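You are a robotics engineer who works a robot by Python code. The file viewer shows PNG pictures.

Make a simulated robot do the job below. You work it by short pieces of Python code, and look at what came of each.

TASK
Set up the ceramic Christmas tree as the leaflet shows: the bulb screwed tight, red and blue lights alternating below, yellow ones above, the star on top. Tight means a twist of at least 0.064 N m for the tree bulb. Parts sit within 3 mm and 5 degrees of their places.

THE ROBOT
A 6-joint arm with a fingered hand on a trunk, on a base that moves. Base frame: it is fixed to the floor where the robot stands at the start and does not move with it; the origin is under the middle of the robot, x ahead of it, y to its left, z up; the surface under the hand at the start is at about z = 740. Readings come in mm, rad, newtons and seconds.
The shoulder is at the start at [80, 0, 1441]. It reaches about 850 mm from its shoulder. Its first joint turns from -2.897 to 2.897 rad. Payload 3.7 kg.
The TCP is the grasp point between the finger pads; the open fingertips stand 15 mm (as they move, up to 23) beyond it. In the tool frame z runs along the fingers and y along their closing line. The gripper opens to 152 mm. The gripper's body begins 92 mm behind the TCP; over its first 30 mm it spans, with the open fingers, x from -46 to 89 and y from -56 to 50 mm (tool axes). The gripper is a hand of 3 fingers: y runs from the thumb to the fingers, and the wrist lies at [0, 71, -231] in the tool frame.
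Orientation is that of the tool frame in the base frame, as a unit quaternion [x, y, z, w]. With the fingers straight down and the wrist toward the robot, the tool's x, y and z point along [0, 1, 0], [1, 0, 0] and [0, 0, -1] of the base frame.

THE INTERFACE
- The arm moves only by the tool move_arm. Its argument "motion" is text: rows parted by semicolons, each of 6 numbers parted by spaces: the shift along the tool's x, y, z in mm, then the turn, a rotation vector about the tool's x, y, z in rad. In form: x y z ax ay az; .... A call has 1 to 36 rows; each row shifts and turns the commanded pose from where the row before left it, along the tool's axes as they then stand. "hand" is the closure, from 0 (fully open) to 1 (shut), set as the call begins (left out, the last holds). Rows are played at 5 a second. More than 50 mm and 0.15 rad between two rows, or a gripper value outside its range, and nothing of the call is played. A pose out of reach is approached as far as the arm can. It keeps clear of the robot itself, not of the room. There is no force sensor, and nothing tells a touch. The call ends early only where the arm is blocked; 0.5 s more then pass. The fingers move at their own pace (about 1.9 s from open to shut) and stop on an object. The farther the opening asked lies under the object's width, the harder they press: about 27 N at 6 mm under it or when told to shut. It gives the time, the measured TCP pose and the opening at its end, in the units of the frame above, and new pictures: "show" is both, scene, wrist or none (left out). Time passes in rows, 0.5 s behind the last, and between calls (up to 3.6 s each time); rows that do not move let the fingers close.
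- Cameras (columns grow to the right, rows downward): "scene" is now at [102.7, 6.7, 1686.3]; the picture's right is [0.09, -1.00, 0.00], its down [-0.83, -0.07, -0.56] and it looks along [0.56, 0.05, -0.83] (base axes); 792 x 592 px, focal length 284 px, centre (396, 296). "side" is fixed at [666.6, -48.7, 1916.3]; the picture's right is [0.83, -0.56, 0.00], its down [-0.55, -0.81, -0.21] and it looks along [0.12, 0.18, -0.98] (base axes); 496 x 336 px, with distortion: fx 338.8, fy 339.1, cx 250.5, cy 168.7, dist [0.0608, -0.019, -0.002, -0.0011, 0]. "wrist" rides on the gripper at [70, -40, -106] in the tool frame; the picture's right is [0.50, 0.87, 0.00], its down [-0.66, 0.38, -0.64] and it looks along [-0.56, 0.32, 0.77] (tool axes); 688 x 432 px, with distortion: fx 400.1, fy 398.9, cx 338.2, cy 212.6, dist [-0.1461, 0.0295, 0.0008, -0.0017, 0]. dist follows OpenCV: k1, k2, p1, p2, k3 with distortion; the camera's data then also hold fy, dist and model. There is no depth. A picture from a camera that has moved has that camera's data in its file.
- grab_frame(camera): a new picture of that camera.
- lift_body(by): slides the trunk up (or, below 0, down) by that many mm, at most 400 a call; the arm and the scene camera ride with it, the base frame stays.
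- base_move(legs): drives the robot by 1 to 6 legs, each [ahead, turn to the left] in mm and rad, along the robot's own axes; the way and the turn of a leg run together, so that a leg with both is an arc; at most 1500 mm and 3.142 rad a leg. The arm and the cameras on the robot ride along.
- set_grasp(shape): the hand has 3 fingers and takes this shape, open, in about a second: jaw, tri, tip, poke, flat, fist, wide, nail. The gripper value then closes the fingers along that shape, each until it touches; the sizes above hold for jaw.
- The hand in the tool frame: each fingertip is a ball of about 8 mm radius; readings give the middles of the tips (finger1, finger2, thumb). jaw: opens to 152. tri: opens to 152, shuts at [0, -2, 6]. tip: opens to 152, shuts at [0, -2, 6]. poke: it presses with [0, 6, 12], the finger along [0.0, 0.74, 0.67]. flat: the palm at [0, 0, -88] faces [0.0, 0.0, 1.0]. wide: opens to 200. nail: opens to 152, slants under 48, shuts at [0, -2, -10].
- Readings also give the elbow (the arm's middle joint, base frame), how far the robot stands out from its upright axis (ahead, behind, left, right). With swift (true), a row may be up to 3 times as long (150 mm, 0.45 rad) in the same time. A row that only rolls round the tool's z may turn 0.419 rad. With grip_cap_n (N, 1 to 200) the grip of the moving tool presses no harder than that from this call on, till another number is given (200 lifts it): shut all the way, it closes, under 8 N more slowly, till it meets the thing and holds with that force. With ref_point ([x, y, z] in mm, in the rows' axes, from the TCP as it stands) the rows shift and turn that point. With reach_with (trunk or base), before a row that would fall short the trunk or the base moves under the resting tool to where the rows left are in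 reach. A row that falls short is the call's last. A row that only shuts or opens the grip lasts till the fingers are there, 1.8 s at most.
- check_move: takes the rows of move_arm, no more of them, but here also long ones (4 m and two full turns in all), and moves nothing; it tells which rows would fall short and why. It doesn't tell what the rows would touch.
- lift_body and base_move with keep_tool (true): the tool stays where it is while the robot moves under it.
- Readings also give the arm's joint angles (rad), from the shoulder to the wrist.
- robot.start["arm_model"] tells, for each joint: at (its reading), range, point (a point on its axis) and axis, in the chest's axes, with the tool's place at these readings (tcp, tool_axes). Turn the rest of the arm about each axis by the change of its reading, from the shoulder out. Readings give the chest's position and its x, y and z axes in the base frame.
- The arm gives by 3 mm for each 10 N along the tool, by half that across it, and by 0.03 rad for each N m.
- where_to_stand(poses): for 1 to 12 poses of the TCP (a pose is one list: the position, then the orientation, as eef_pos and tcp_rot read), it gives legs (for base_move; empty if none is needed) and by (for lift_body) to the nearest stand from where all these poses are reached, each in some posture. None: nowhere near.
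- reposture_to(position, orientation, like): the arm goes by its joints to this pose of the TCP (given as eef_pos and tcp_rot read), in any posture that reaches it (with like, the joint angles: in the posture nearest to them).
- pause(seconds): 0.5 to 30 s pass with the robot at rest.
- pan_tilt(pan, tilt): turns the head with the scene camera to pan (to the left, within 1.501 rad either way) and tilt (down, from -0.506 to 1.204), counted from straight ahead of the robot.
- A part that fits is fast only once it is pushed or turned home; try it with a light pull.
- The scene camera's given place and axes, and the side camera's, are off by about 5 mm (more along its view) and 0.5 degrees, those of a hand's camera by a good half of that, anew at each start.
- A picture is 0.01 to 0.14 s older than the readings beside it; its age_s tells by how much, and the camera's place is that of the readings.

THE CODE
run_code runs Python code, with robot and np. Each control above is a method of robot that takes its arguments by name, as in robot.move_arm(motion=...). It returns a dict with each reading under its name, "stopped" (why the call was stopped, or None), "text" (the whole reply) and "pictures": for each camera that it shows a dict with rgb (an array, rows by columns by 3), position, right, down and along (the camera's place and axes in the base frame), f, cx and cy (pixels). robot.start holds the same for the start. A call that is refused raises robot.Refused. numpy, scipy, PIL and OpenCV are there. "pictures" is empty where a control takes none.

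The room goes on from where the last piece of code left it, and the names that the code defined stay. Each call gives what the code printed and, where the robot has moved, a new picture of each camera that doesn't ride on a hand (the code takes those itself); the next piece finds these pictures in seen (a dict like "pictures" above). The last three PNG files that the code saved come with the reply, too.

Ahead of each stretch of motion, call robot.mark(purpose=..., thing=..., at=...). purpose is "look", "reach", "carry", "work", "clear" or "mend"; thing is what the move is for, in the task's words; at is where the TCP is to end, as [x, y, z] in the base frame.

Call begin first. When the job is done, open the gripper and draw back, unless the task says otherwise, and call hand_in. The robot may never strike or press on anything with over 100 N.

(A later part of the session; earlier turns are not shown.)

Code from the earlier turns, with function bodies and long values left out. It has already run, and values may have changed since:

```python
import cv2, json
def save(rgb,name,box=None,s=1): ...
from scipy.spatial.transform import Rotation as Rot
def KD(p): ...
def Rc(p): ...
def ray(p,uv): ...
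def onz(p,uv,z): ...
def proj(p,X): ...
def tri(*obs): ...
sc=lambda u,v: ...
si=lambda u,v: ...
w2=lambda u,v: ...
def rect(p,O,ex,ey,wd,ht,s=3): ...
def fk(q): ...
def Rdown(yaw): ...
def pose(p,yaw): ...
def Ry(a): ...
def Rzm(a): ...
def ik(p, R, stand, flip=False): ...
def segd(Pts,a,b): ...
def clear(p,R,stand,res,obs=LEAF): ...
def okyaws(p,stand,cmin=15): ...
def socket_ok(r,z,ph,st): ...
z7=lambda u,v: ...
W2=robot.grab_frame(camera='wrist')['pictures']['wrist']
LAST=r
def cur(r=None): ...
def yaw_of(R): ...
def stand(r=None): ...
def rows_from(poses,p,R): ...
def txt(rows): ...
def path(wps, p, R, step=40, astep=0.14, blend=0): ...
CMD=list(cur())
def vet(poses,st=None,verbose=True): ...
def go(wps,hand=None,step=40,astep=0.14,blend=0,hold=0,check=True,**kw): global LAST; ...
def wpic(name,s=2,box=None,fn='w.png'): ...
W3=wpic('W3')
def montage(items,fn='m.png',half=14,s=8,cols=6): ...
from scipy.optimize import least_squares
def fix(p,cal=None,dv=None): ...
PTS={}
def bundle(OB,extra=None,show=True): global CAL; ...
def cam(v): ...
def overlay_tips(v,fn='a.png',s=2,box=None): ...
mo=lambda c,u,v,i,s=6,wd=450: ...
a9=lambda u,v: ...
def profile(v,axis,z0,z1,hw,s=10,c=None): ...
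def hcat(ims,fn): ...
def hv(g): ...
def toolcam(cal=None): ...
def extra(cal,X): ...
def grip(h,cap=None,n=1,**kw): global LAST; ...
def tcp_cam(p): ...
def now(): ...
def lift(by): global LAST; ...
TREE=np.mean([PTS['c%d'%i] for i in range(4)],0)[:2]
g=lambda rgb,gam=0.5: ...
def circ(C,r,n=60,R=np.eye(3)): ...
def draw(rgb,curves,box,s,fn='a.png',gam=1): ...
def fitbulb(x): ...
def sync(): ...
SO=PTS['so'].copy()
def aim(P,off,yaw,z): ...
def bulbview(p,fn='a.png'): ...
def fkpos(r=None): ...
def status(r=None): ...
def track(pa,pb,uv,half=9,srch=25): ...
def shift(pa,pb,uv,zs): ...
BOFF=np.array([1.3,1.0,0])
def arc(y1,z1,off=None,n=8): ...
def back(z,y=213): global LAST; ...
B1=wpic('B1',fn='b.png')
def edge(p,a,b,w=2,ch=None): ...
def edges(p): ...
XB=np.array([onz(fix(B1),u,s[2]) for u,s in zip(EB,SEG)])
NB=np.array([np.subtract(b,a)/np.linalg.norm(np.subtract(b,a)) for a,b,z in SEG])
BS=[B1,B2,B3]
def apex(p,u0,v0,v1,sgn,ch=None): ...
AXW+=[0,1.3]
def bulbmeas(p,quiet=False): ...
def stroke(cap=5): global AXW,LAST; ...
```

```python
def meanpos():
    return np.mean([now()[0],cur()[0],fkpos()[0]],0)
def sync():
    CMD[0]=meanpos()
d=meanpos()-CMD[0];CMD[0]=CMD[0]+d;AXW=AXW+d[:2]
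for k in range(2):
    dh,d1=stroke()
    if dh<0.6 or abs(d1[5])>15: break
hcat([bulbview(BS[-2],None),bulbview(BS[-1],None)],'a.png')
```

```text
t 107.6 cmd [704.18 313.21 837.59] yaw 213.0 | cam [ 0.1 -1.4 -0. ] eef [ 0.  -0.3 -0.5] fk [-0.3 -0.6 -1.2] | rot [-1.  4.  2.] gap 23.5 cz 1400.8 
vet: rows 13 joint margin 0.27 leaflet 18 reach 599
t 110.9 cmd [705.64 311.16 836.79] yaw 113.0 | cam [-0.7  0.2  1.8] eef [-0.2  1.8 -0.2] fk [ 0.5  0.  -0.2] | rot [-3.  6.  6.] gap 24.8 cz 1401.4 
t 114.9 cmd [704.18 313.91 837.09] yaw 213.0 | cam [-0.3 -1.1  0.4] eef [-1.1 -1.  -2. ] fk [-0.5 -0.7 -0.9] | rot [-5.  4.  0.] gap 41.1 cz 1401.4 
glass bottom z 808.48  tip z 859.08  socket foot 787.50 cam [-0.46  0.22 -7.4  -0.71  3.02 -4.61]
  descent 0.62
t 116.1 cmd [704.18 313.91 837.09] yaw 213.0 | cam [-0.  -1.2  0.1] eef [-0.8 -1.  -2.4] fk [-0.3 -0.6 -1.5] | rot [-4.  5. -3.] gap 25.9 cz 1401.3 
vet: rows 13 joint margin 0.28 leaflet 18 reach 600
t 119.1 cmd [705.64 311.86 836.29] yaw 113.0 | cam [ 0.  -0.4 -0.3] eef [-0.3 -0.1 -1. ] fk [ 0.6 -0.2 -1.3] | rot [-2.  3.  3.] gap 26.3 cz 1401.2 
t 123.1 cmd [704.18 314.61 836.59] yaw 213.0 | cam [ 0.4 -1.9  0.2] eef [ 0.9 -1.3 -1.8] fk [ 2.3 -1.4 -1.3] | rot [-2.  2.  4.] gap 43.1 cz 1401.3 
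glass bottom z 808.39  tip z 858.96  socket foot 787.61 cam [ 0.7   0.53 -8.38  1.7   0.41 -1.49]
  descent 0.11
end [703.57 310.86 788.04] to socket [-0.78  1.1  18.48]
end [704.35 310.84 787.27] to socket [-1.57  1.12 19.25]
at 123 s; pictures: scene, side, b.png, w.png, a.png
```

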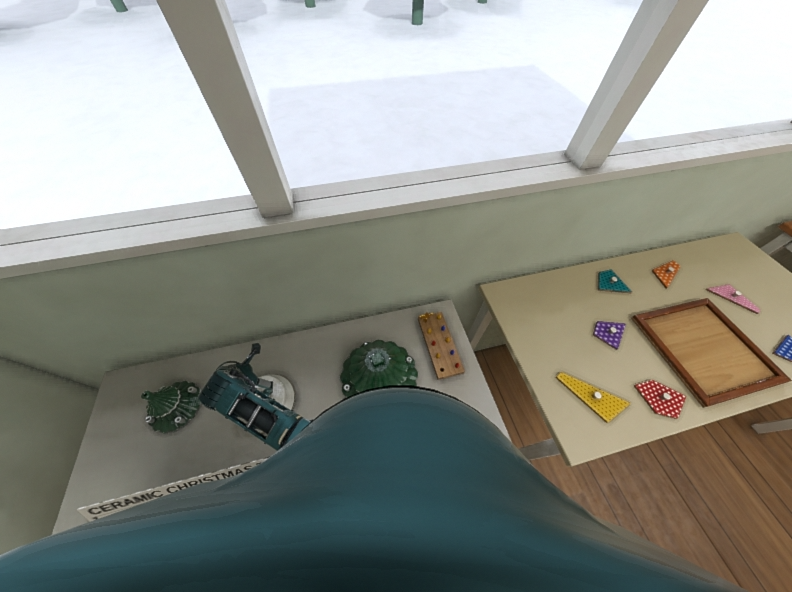

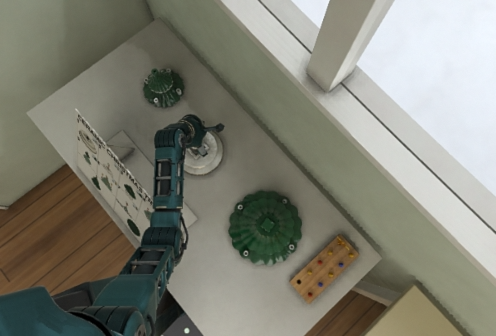

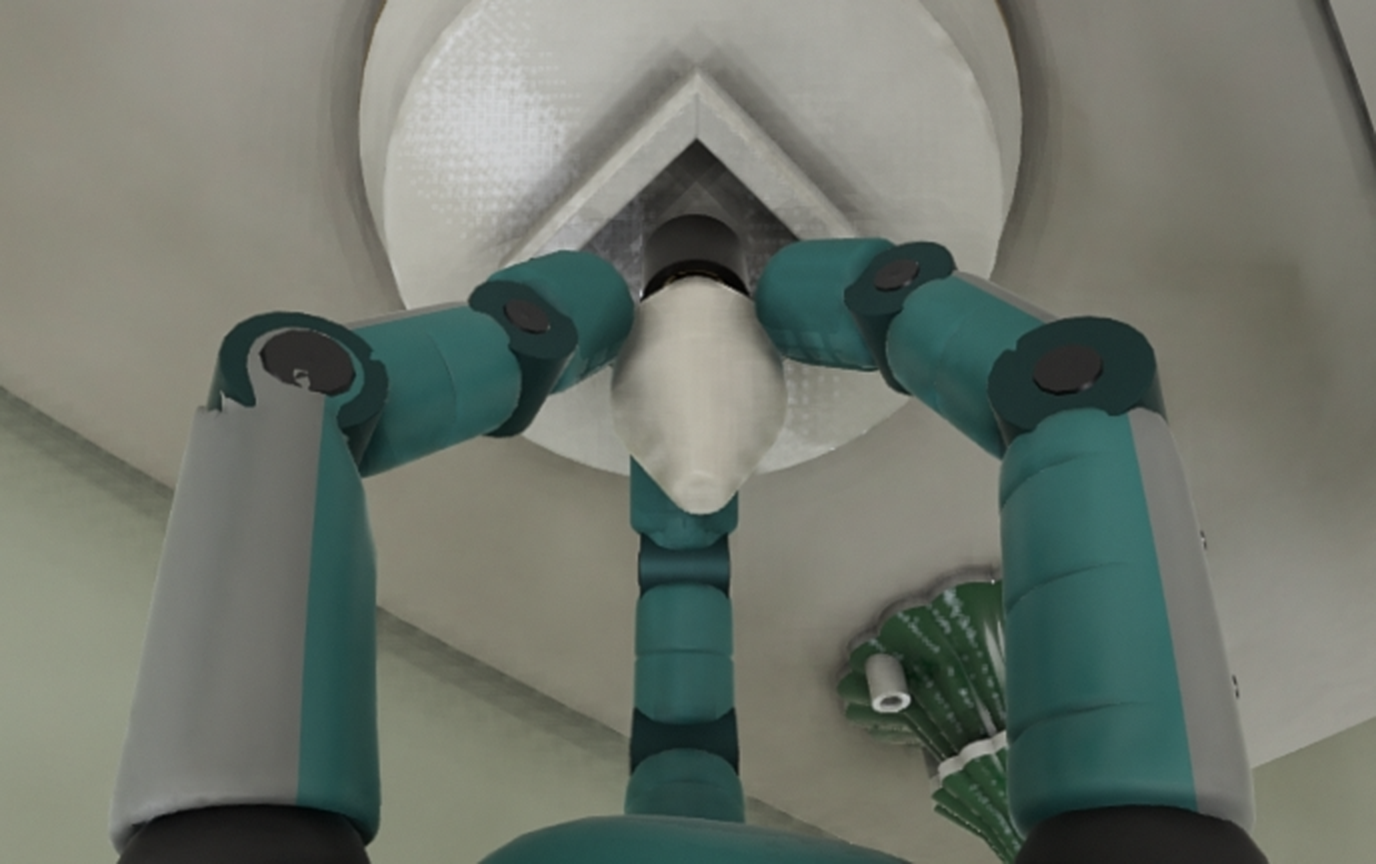

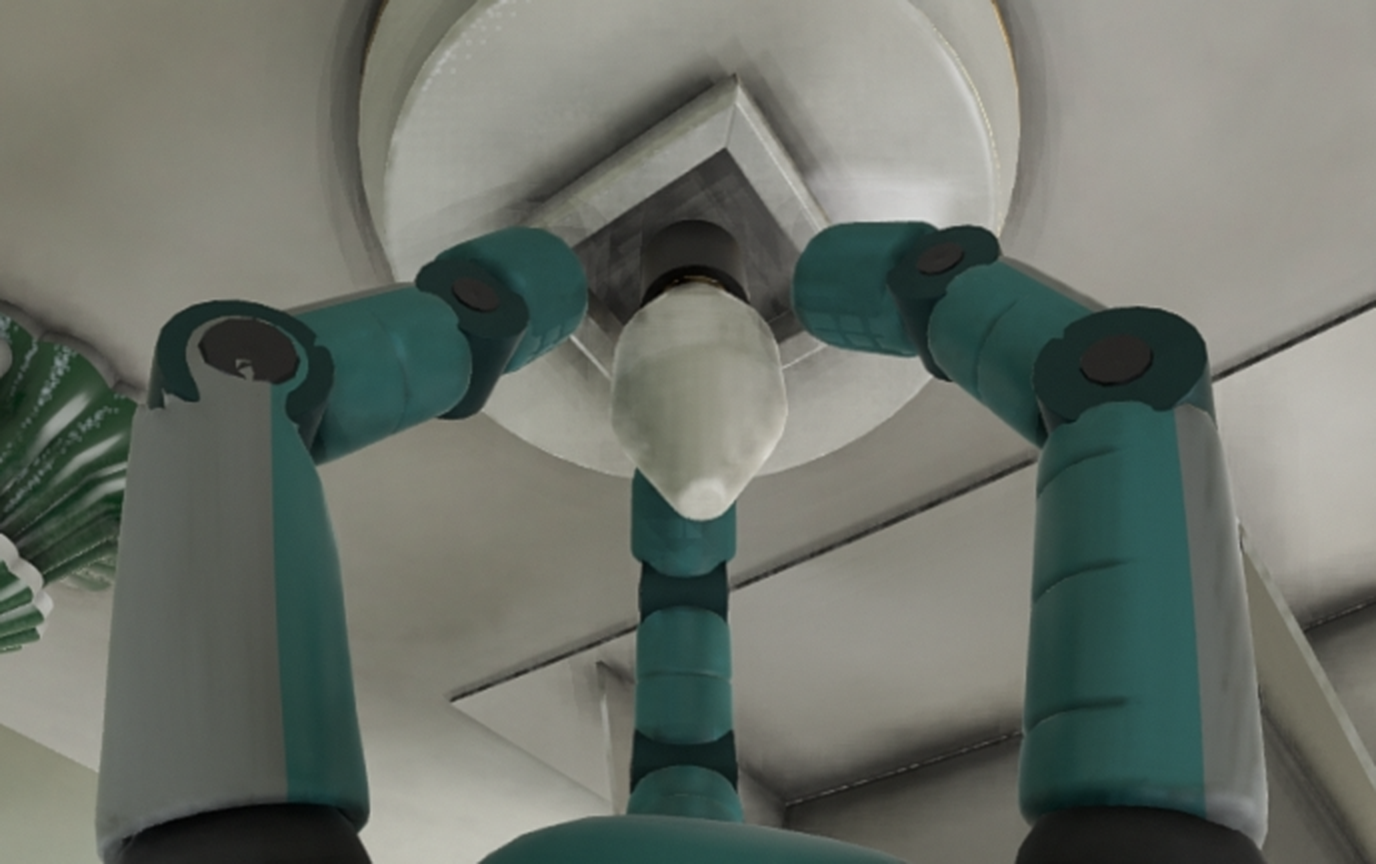

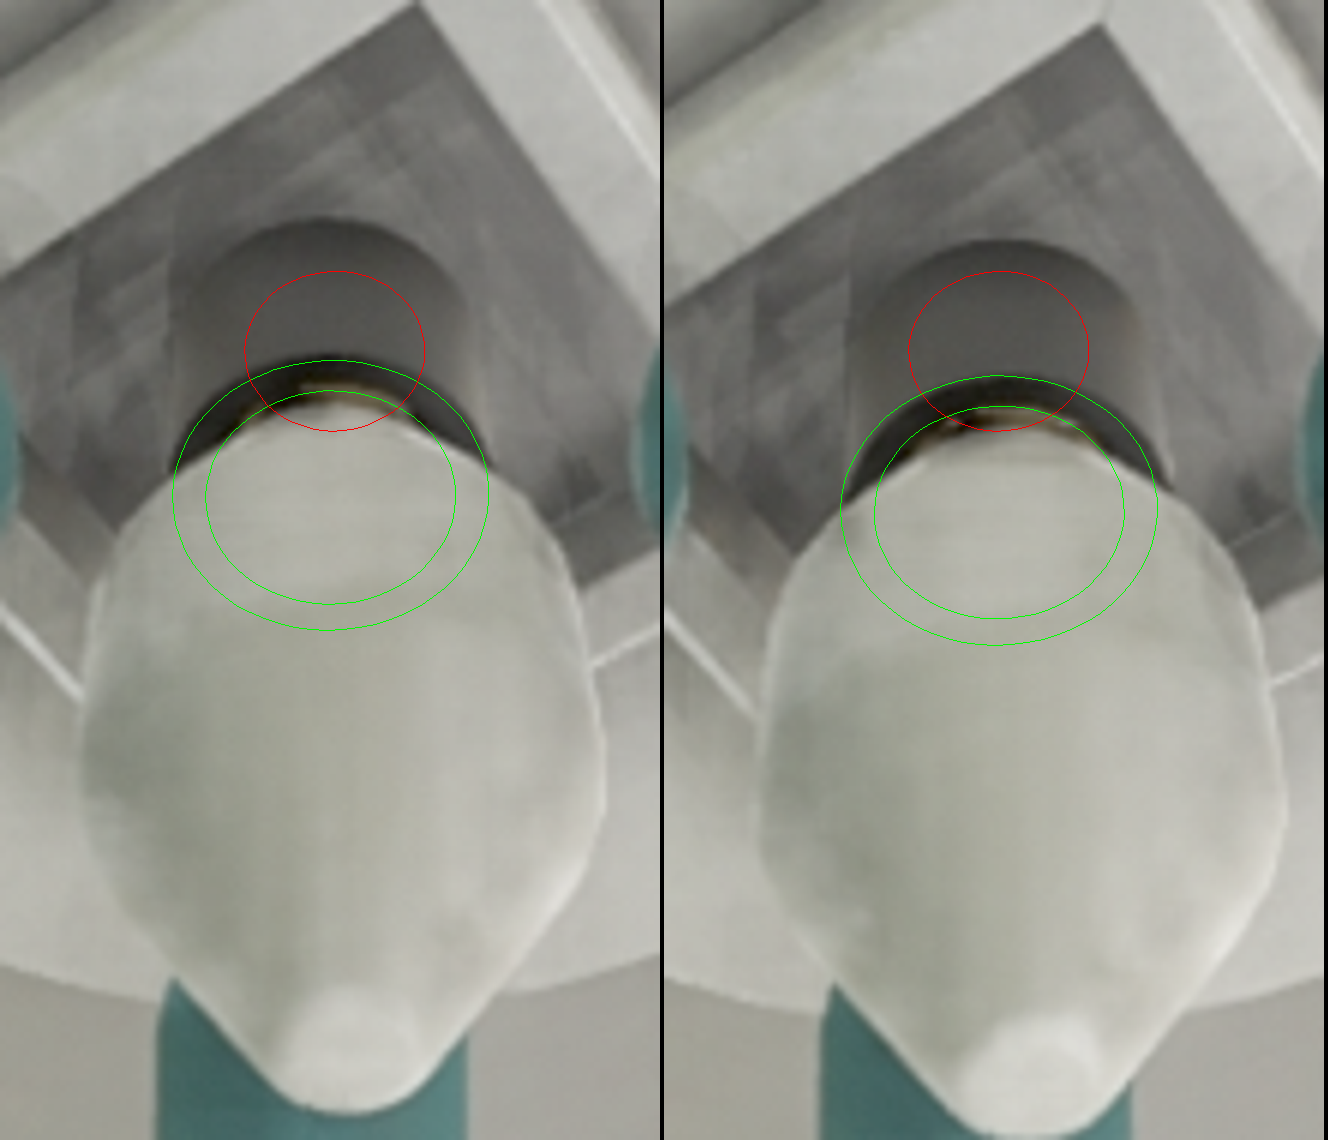

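```python
robot.mark(purpose='work',thing='tree bulb',at=aim(AXW,BOFF,183,837))
grip(1,cap=9)
go(arc(183,CMD[0][2]),astep=0.1,hold=2)
T1=wpic('T1',fn='b.png');print(LAST['fingertips'])
robot.mark(purpose='clear',thing='tree bulb',at=list(CMD[0]))
grip(hv(50))
T2=wpic('T2')
A=cv2.cvtColor(T1['rgb'],cv2.COLOR_RGB2GRAY)
```

```text
t 124.7 cmd [704.18 314.61 836.59] yaw 213.0 | cam [ 1.  -1.5 -0.7] eef [ 0.2 -1.  -1.8] fk [ 1.8 -1.3 -1.8] | rot [-2.  4.  1.] gap 26.9 cz 1401.3 
[[18.5, 10.8, 5.8], [-19.0, 10.9, 6.2], [-0.3, -18.6, 4.7]]
vet: rows 7 joint margin 0.40 leaflet 18 reach 536
t 127.0 cmd [704.98 314.32 836.59] yaw 183.0 | cam [-0.6 -2.  -0.2] eef [ 0.2 -2.2 -1. ] fk [ 1.3 -1.6 -1.1] | rot [1. 6. 9.] gap 26.0 cz 1401.3 
[[18.5, 10.8, 5.8], [-18.2, 9.8, 6.4], [-0.3, -18.6, 4.7]]
t 128.3 cmd [704.98 314.32 836.59] yaw 183.0 | cam [-0.6 -3.2 -0.4] eef [ 0.2 -1.9 -1.1] fk [ 1.2 -1.8 -1.4] | rot [1. 6. 2.] gap 49.8 cz 1401.3 
[[28.5, 16.8, 6.1], [-27.9, 17.0, 6.4], [0.0, -33.2, 6.1]]
at 128 s; pictures: scene, side, b.png, w.png
```

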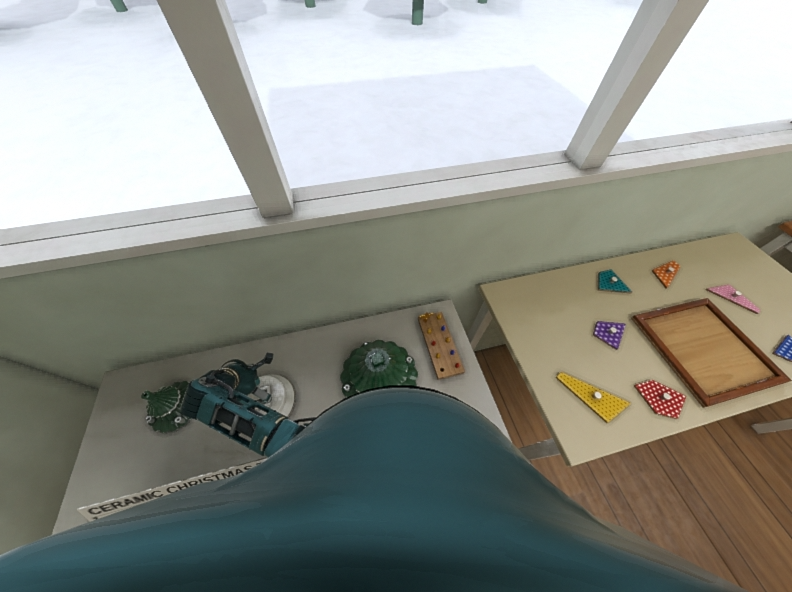

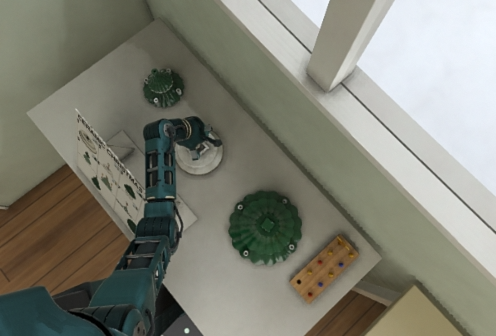

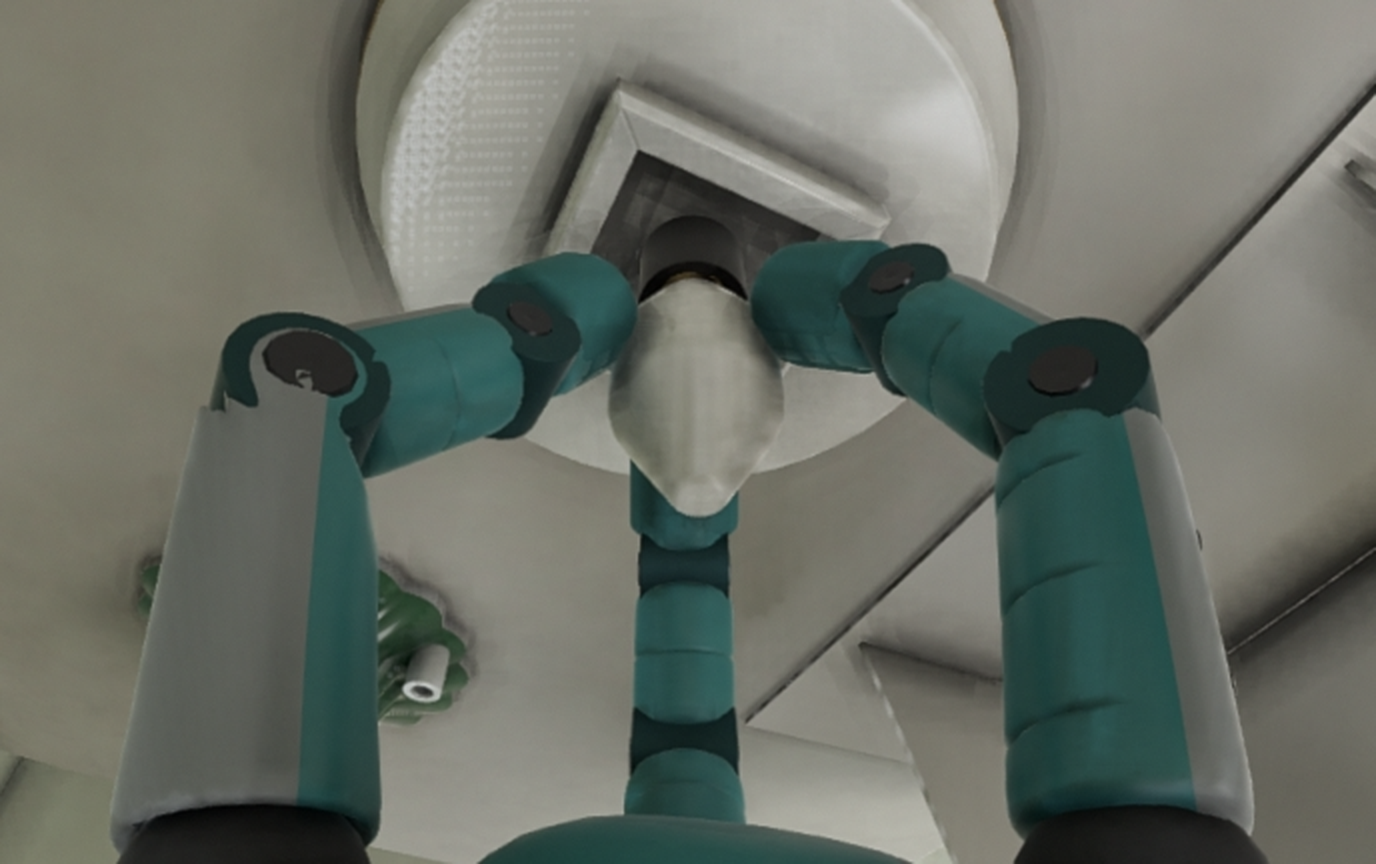

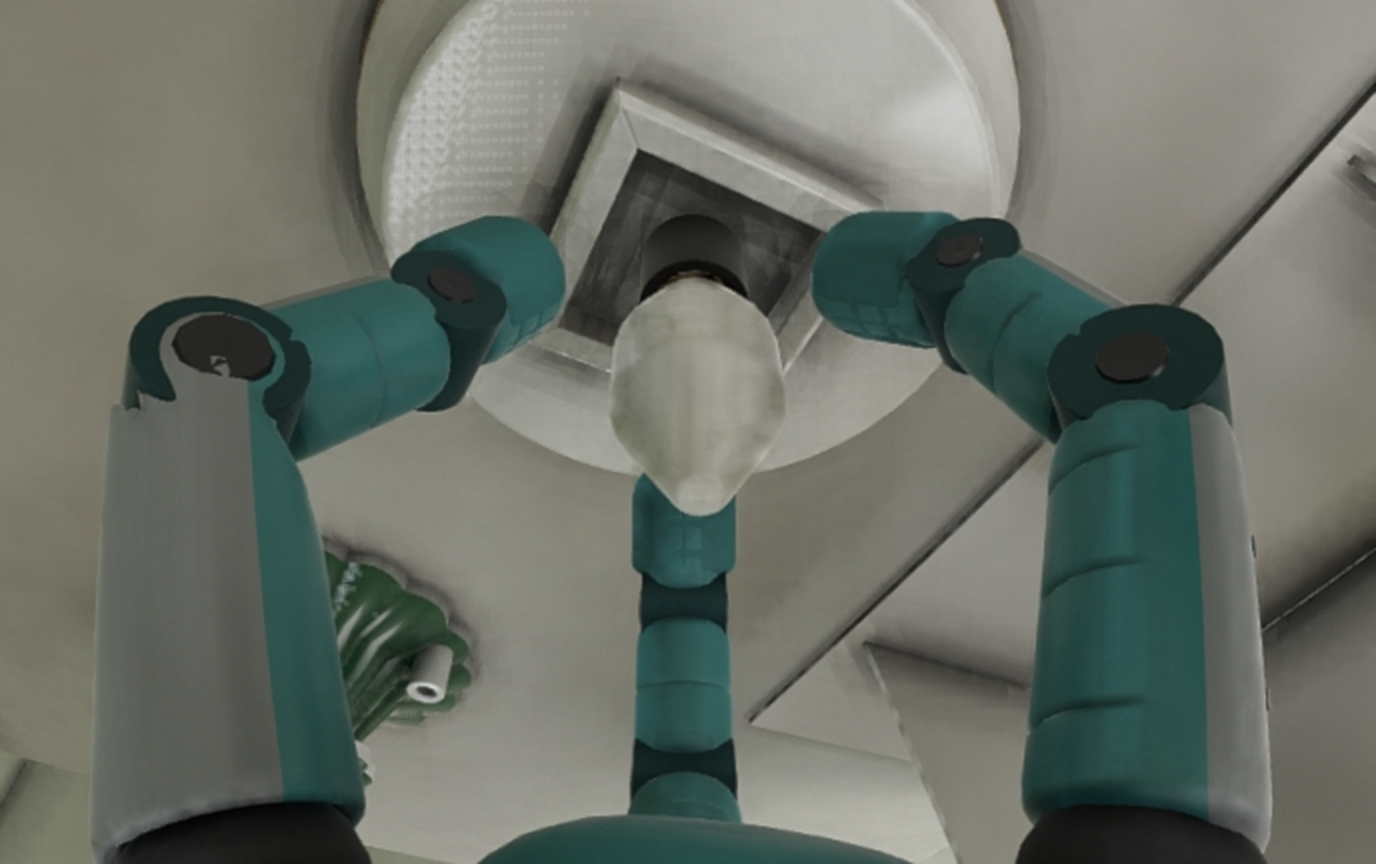

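```python
print('spring back',shift(T1,T2,[w2(423,690),w2(748,722),w2(862,646),w2(638,151),w2(622,85),w2(1345,165),w2(18,760)],[765,738,738,796,796,738,738]))
a=draw(W2['rgb'],[],(365,165,455,235),8,None,0.55);b=draw(W3['rgb'],[],(415,345,525,425),7,None,0.55)
hcat([a,b],'a.png')
LT=(PTS['s1']+PTS['s3'])[:2]/2;print(LT,PTS['s1'],PTS['s2'],PTS['s3'])
hcat([profile('W0',LT,720,920,130,s=2.6),profile('W4',LT,720,920,130,s=2.6)],'b.png')
```

```text
spring back (array([ 0.01,  0.4 , -0.25]), array([-0.15,  0.08, -6.18]), np.float64(5.069011113934835))
[745.62 -38.66] [712.22  62.89 765.49] [643.65 -71.94 765.69] [ 779.01 -140.21  765.64]
at 128 s; pictures: a.png, b.png
```

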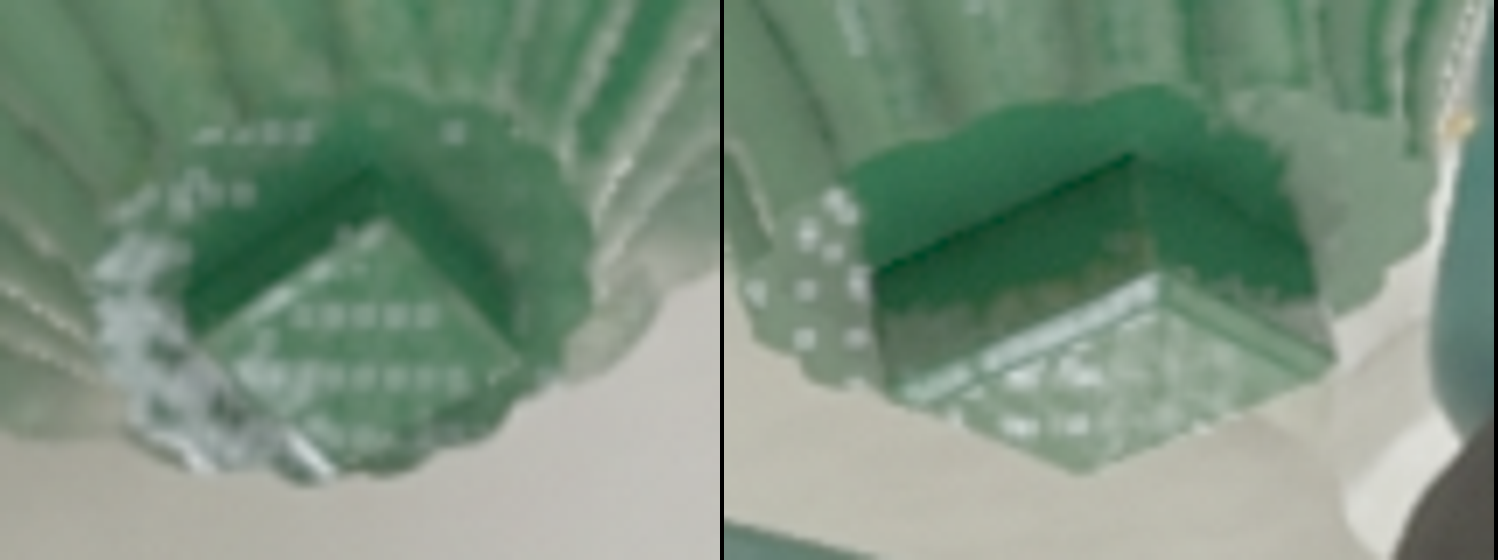

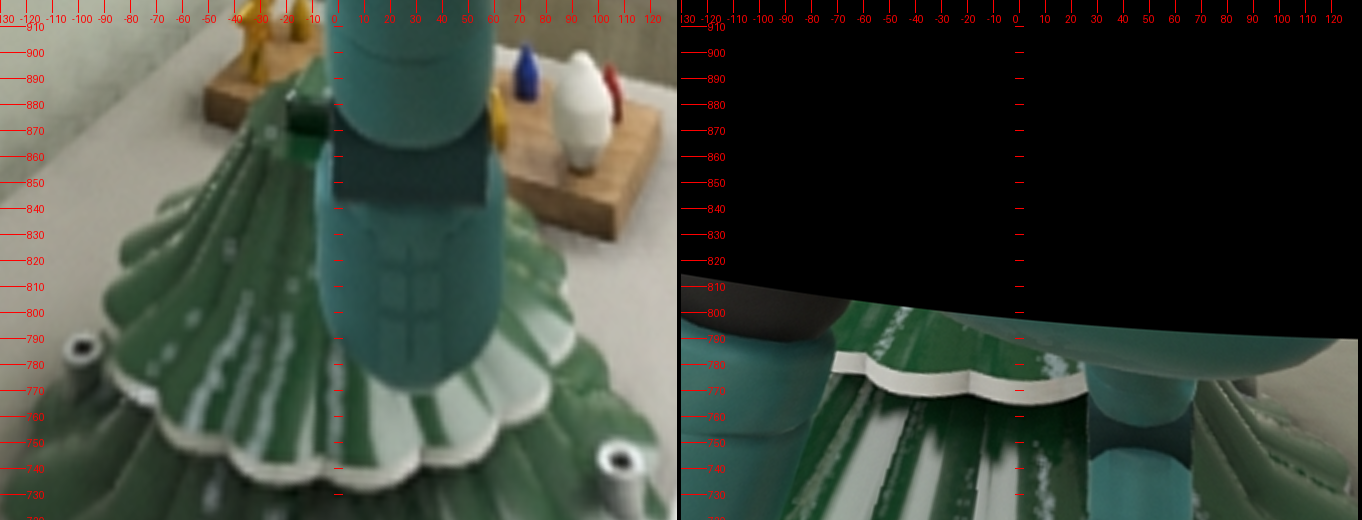

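```python
a8=lambda u,v:(365+(u+.5)/8-.5,165+(v+.5)/8-.5);b7=lambda u,v:(415+(u-724+.5)/7-.5,345+(v+.5)/7-.5)
pk={'front_top':((386,216),(1160,272)),'front_foot':((373,168),(1136,153)),'left_top':((193,349),(886,392)),'right_top':((524,362),(1338,357)),'back_top':((330,478),(1086,473)),'left_foot':((186,298),(872,273))}
PG={}
for k,(u,v) in pk.items():
    X,e=tri((cam('W2'),a8(*u)),(cam('W3'),b7(*v)));PG[k]=X;d=X[:2]-LT;print(k,X,e,'r %.1f az %.1f'%(np.linalg.norm(d),np.degrees(np.arctan2(d[1],d[0]))))
# skirt edge
for u,v in (((790,207),(885,459)),((850,209),(980,457)),((735,228),(795,490))):
    X,e=tri((cam('W2'),w2(*u)),(cam('W3'),w2(*v)));d=X[:2]-LT;print(X,e,np.linalg.norm(d))
for u,v in (((820,199),(936,443)),((772,204),(840,458))):
    X,e=tri((cam('W2'),w2(*u)),(cam('W3'),w2(*v)));d=X[:2]-LT;print('lobe',X,e,np.linalg.norm(d),np.degrees(np.arctan2(d[1],d[0])))
```

```text
front_top [735.32 -60.22 890.12] [0.16 0.16] r 23.9 az -115.5
front_foot [735.44 -58.48 877.32] [0.11 0.11] r 22.3 az -117.2
left_top [765.64 -48.77 889.41] [0.13 0.13] r 22.4 az -26.8
right_top [725.62 -27.74 888.55] [0.2 0.2] r 22.8 az 151.4
back_top [755.06 -19.61 890.08] [0.66 0.66] r 21.3 az 63.6
left_foot [765.78 -46.81 876.14] [0.06 0.06] r 21.7 az -22.0
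[ 722.89 -122.3   811.05] [1. 1.] 86.6718171469661
[ 693.52 -110.08  814.28] [0.32 0.32] 88.40095361977119
[ 755.88 -120.7   807.46] [0.76 0.76] 82.68009044314259
lobe [ 705.89 -120.26  810.78] [1.33 1.33] 90.7614827158446 -115.95978512535619
lobe [ 733.89 -127.75  809.23] [1.54 1.54] 89.86291348387462 -97.49717131526819
at 128 s; pictures: none, as the robot has not moved
```

```python
sx=stand()
for cz,p,y in ((1401,[*LT,892],123),(1401,[*LT,960],123),(1480,[*LT,1040],123),(1480,[*TREE,1040],202.5),(1480,[*TREE,942],202.5),(1440,[*TREE,942],202.5)):
    st=(*sx[:3],cz);R=Rdown(np.radians(y));r_=ik(p,R,st);print(cz,p,y,round(r_[3],2),round(r_[4]),round(clear(p,R,st,r_)),r_[1])
def hd(a): return np.array([np.cos(np.radians(a)),np.sin(np.radians(a))])
GP=LT+3.0*hd(63)
sync()
robot.mark(purpose='reach',thing='lower tier',at=[*GP,935])
go([([*CMD[0][:2],925],183),([*(GP+[0,70]),955],128),([*GP,935],123)],hand=hv(62),blend=45,step=45)
L1p=wpic('L1')
```

```text
1401 [np.float64(745.6153956869317), np.float64(-38.659953122722506), 892] 123 0.35 403 101 [ 458.73  -42.94 1059.71]
1401 [np.float64(745.6153956869317), np.float64(-38.659953122722506), 960] 123 0.14 359 102 [ 483.11  -36.69 1063.23]
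1480 [np.float64(745.6153956869317), np.float64(-38.659953122722506), 1040] 123 0.14 359 142 [ 483.6   -36.57 1142.32]
1480 [np.float64(702.903736854494), np.float64(311.76771547437545), 1040] 202.5 0.39 450 105 [ 506.5    77.48 1172.78]
1480 [np.float64(702.903736854494), np.float64(311.76771547437545), 942] 202.5 0.53 503 103 [ 496.53   61.7  1164.19]
1440 [np.float64(702.903736854494), np.float64(311.76771547437545), 942] 202.5 0.47 479 66 [ 498.68   65.11 1125.93]
vet: rows 11 joint margin 0.12 leaflet 30 reach 521
t 131.0 cmd [746.98 -35.99 935.  ] yaw 123.0 | cam [-1.1 -4.1  2.2] eef [-0.6 -3.2  2.7] fk [ 0.5 -3.3  2.5] | rot [ 1. 10.  7.] gap 62.4 cz 1401.3
at 131 s; pictures: scene, side, w.png
```

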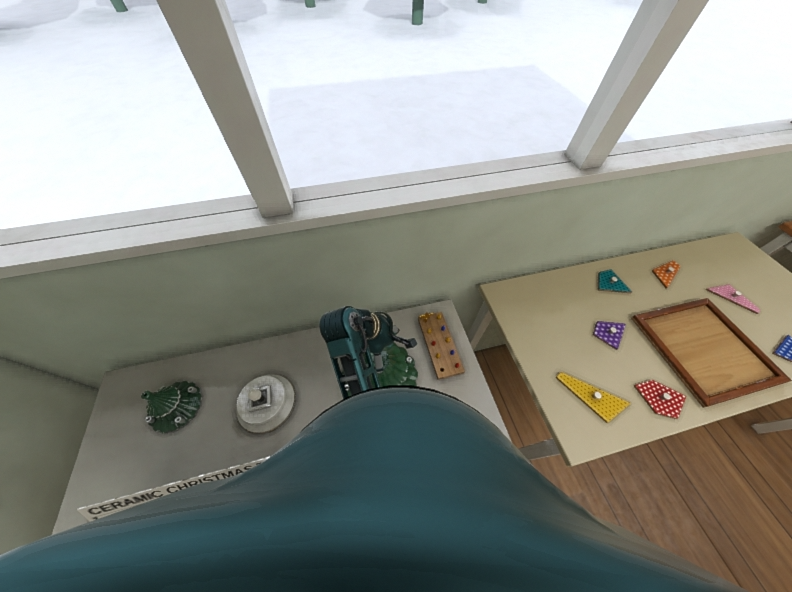

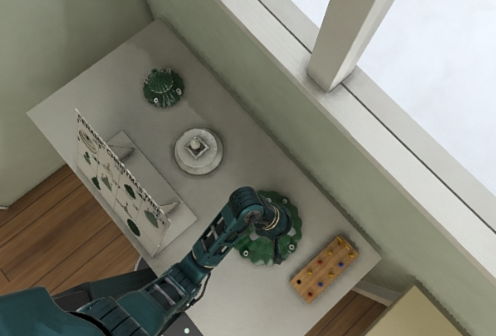

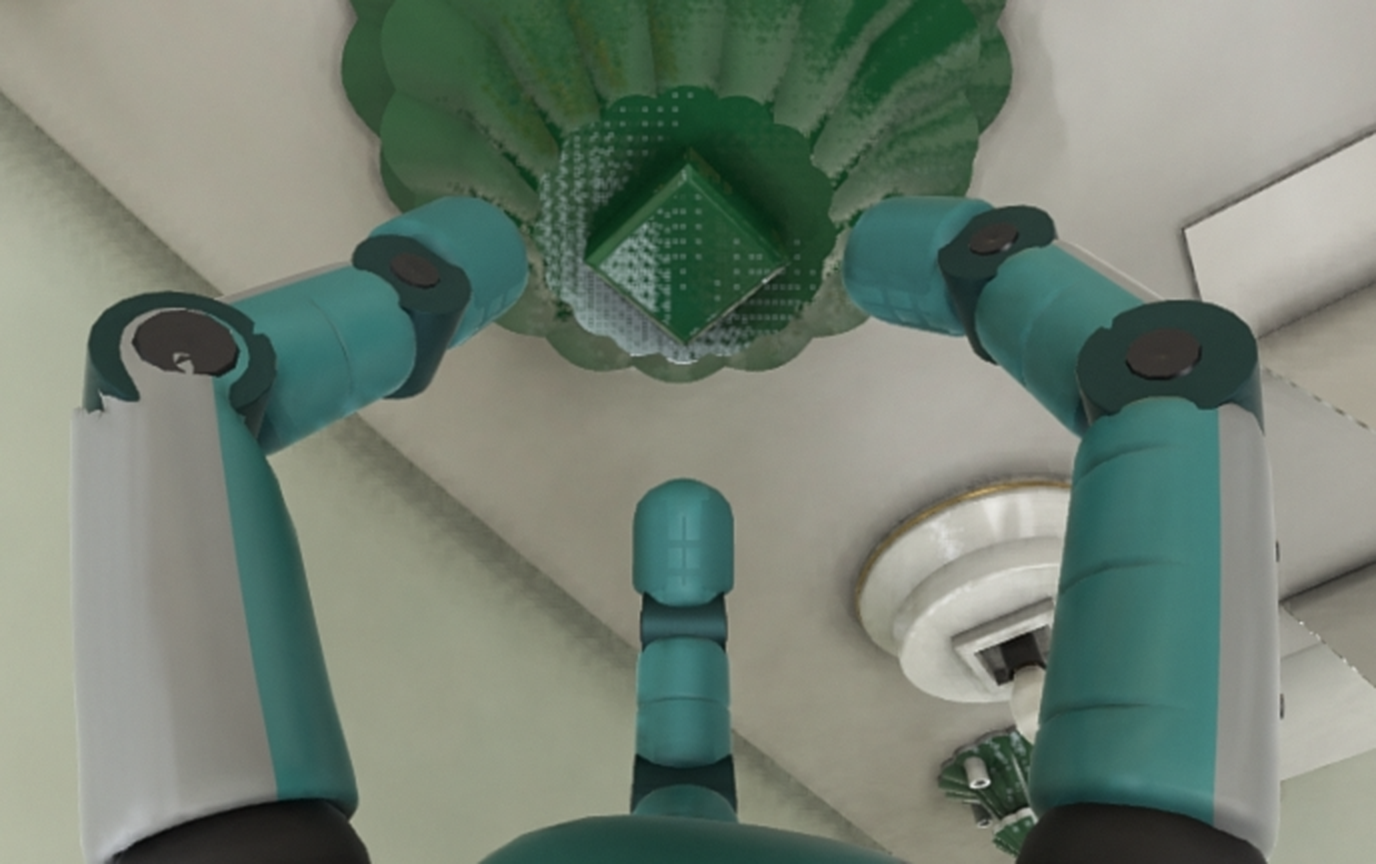

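```python
def meanR(): return Rot.from_matrix([now()[1],cur()[1],fkpos()[1]]).mean().as_matrix()
def sync(rot=True):
    CMD[0]=meanpos()
    if rot: CMD[1]=meanR()
def fitpeg(p,uvs,hd_=22.6):
    c=fix(p)
    def pts(x): return np.array([[x[0]+hd_*np.cos(x[3]+k*np.pi/2),x[1]+hd_*np.sin(x[3]+k*np.pi/2),x[2]] for k in range(4)])
    s=least_squares(lambda x:(proj(c,pts(x))-uvs).ravel(),[*LT,889.5,np.radians(63)]);return s.x,s.fun
uvs=np.array([w2(685,345),w2(791,262),w2(690,164),w2(585,263)])
x,f=fitpeg(L1p,uvs);print(x[:3],np.degrees(x[3]),f)
print([onz(fix(L1p),u,889.5) for u in uvs],np.mean([onz(fix(L1p),u,889.5) for u in uvs],0))
t,R=tcp_cam(L1p);print('tcp',t,yaw_of(R),meanpos())
draw(L1p['rgb'],[([u],(255,0,0)) for u in uvs],(260,35,430,190),6,'a.png',0.55)
```

```text
[745.24 -38.46 885.83] 63.09415972974978 [ 0.69  0.68 -0.53  0.22 -0.21 -0.12  0.11 -0.72]
[array([754.56, -21.06, 889.5 ]), array([724.52, -30.26, 889.5 ]), array([734.41, -59.85, 889.5 ]), array([764.36, -49.96, 889.5 ])] [744.46 -40.28 889.5 ]
tcp [745.91 -40.14 937.22] 123.35922757109962 [746.58 -39.54 937.46]
at 131 s; pictures: a.png
```

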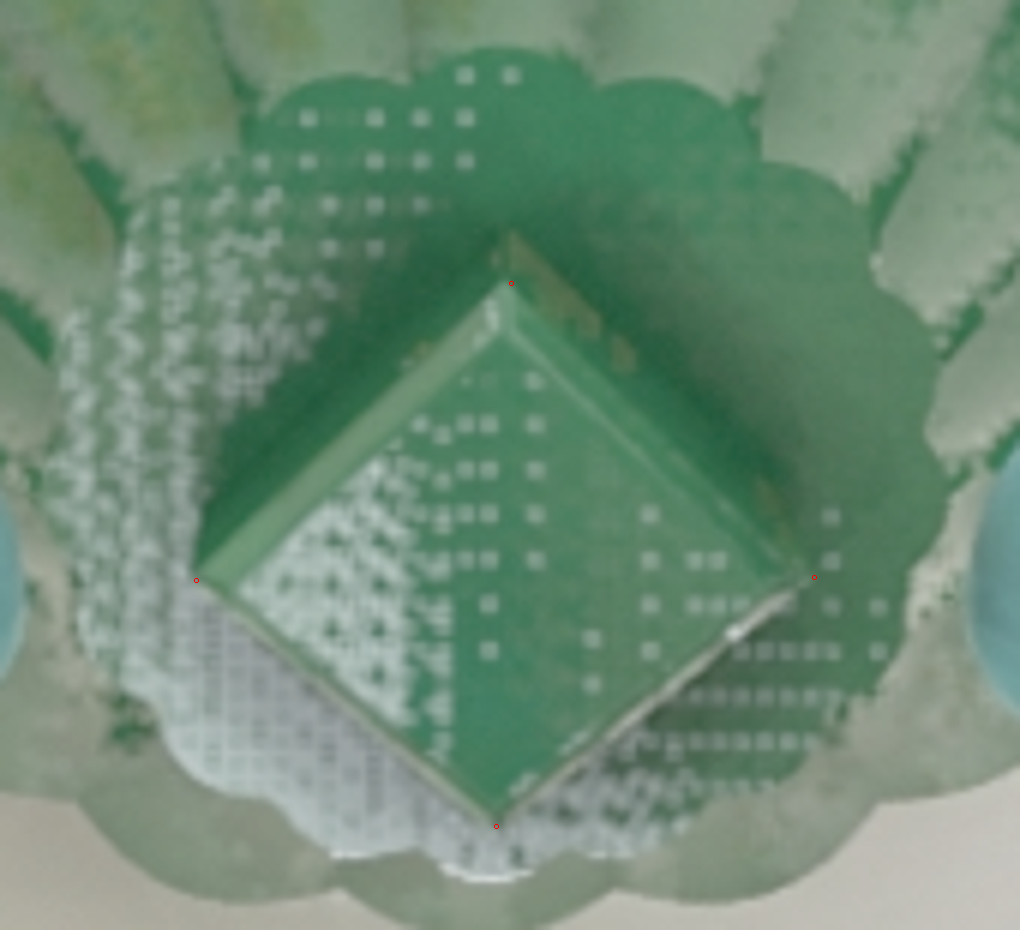

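```python
sync()
tg=[CMD[0][0]+0.3,CMD[0][1]+3.4,892]
robot.mark(purpose='reach',thing='lower tier',at=tg)
go([([tg[0],tg[1],915],123),(tg,123)],hand=hv(52),step=10,blend=8)
print(LAST['fingertips'])
L2p=wpic('L2');overlay_tips('L2','a.png',s=5,box=(230,80,460,300))
```

```text
vet: rows 6 joint margin 0.23 leaflet 100 reach 405
t 132.5 cmd [746.88 -36.14 892.  ] yaw 123.0 | cam [1.5 1.8 3.4] eef [0.7 2.5 2.9] fk [0.4 2.1 2.5] | rot [-3.  2. -7.] gap 52.5 cz 1401.7 
[[28.6, 16.2, 5.5], [-29.9, 17.5, 6.0], [0.0, -35.1, 5.7]]
at 133 s; pictures: scene, side, w.png, a.png
```

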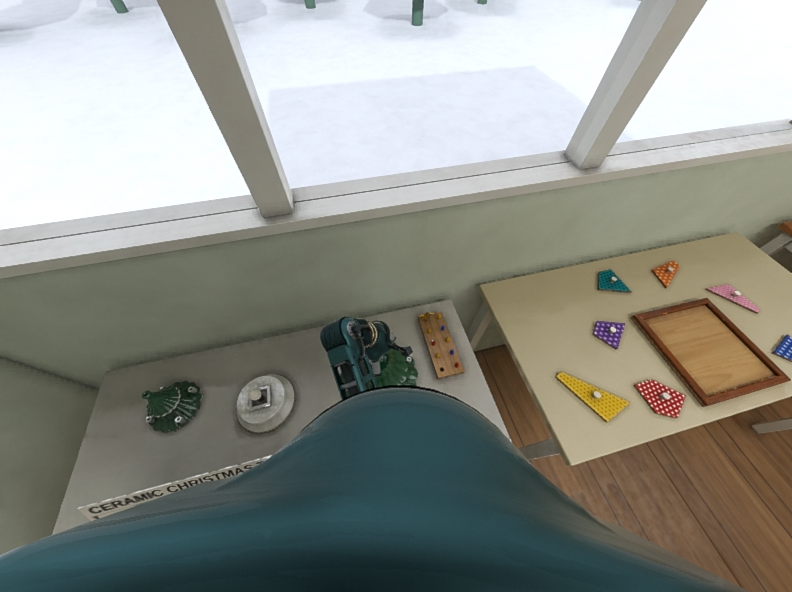

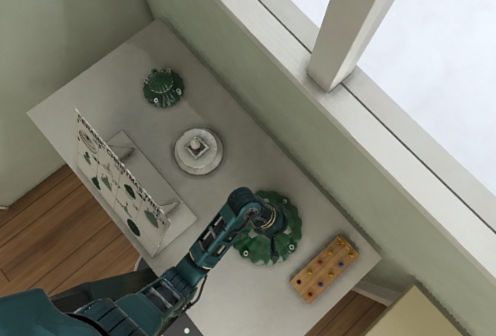

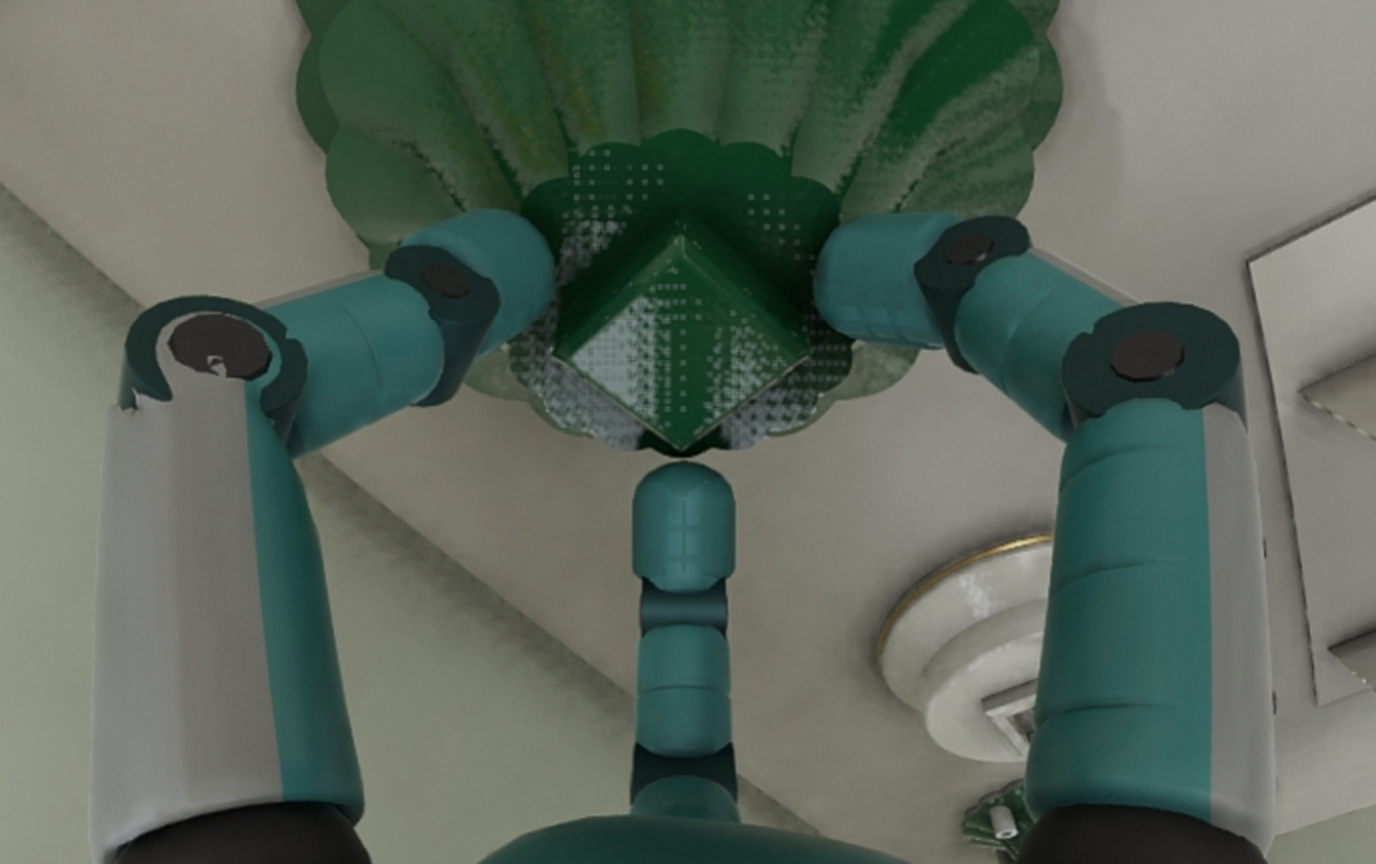

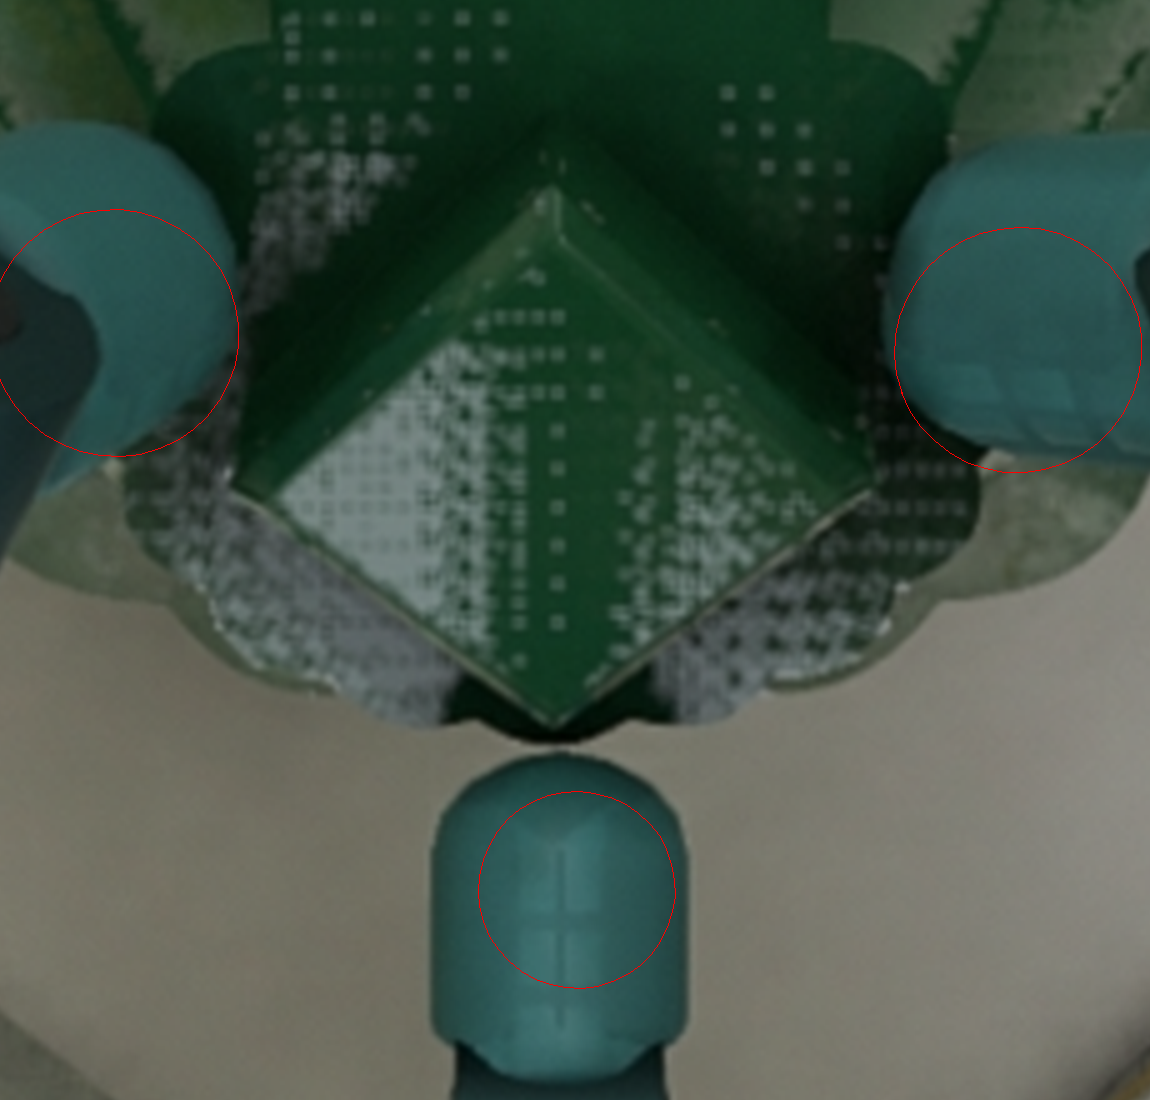

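```python
c5=lambda u,v:(230+(u+.5)/5-.5,80+(v+.5)/5-.5)
uv2=np.array([c5(556,728),c5(873,490),c5(553,187),c5(229,486)])
for h in (22.0,22.3,22.6):
    x,f=fitpeg(L2p,uv2,h);t,R=tcp_cam(L2p);print(h,x[:3],np.degrees(x[3]),f,'in tool',R.T@(x[:3]-t),fitpeg(L1p,uvs,h)[0][:3])
for a,b in zip(uvs,uv2): print(tri((fix(L1p),a),(fix(L2p),b)))
```

```text
22.0 [746.54 -39.9  889.99] 62.83470735449742 [-0.74 -0.01  0.64 -0.78  0.06  0.66 -0.03  0.05] in tool [ 4.48 -3.66  5.47] [744.34 -40.5  890.01]
22.3 [747.02 -38.96 888.47] 62.834707331579516 [-0.74 -0.01  0.64 -0.78  0.06  0.66 -0.03  0.05] in tool [ 3.56 -3.12  6.99] [744.79 -39.48 887.92]
22.6 [747.49 -38.02 886.94] 62.83470741947382 [-0.74 -0.01  0.64 -0.78  0.06  0.66 -0.03  0.05] in tool [ 2.65 -2.58  8.51] [745.24 -38.46 885.83]
(array([752.06, -27.64, 899.76]), array([0.48, 0.48]))
(array([724.59, -37.36, 901.52]), array([1.18, 1.18]))
(array([732.35, -66.4 , 906.34]), array([0.65, 0.65]))
(array([760.95, -54.87, 900.09]), array([0.46, 0.46]))
at 133 s; pictures: none, as the robot has not moved
```

```python
robot.mark(purpose='reach',thing='lower tier',at=list(CMD[0]))
grip(1,cap=200,n=2)
L3p=wpic('L3',fn='b.png')
robot.mark(purpose='carry',thing='lower tier',at=list(CMD[0]+[0,0,25]))
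go([(CMD[0]+[0,0,25],123)],step=6)
print(LAST['fingertips'])
L4p=wpic('L4')
```

```text
t 133.4 cmd [746.88 -36.14 892.  ] yaw 123.0 | cam [1.8 2.1 3.4] eef [1.  2.8 2.8] fk [0.7 2.5 2.9] | rot [-3.  0. -5.] gap 50.0 cz 1401.5 
[[28.6, 16.2, 5.5], [-25.5, 15.4, 6.3], [-0.2, -34.7, 7.1]]
vet: rows 6 joint margin 0.27 leaflet 100 reach 405
t 135.0 cmd [746.88 -36.14 917.  ] yaw 123.0 | cam [ 2.   3.8 -1.4] eef [ 1.4  5.5 -2. ] fk [ 0.7  4.2 -2.5] | rot [-1. -3. -7.] gap 41.6 cz 1401.6 
[[20.3, 12.3, 3.8], [-19.8, 12.2, 3.8], [-0.1, -25.7, 4.8]]
at 135 s; pictures: scene, side, b.png, w.png
```

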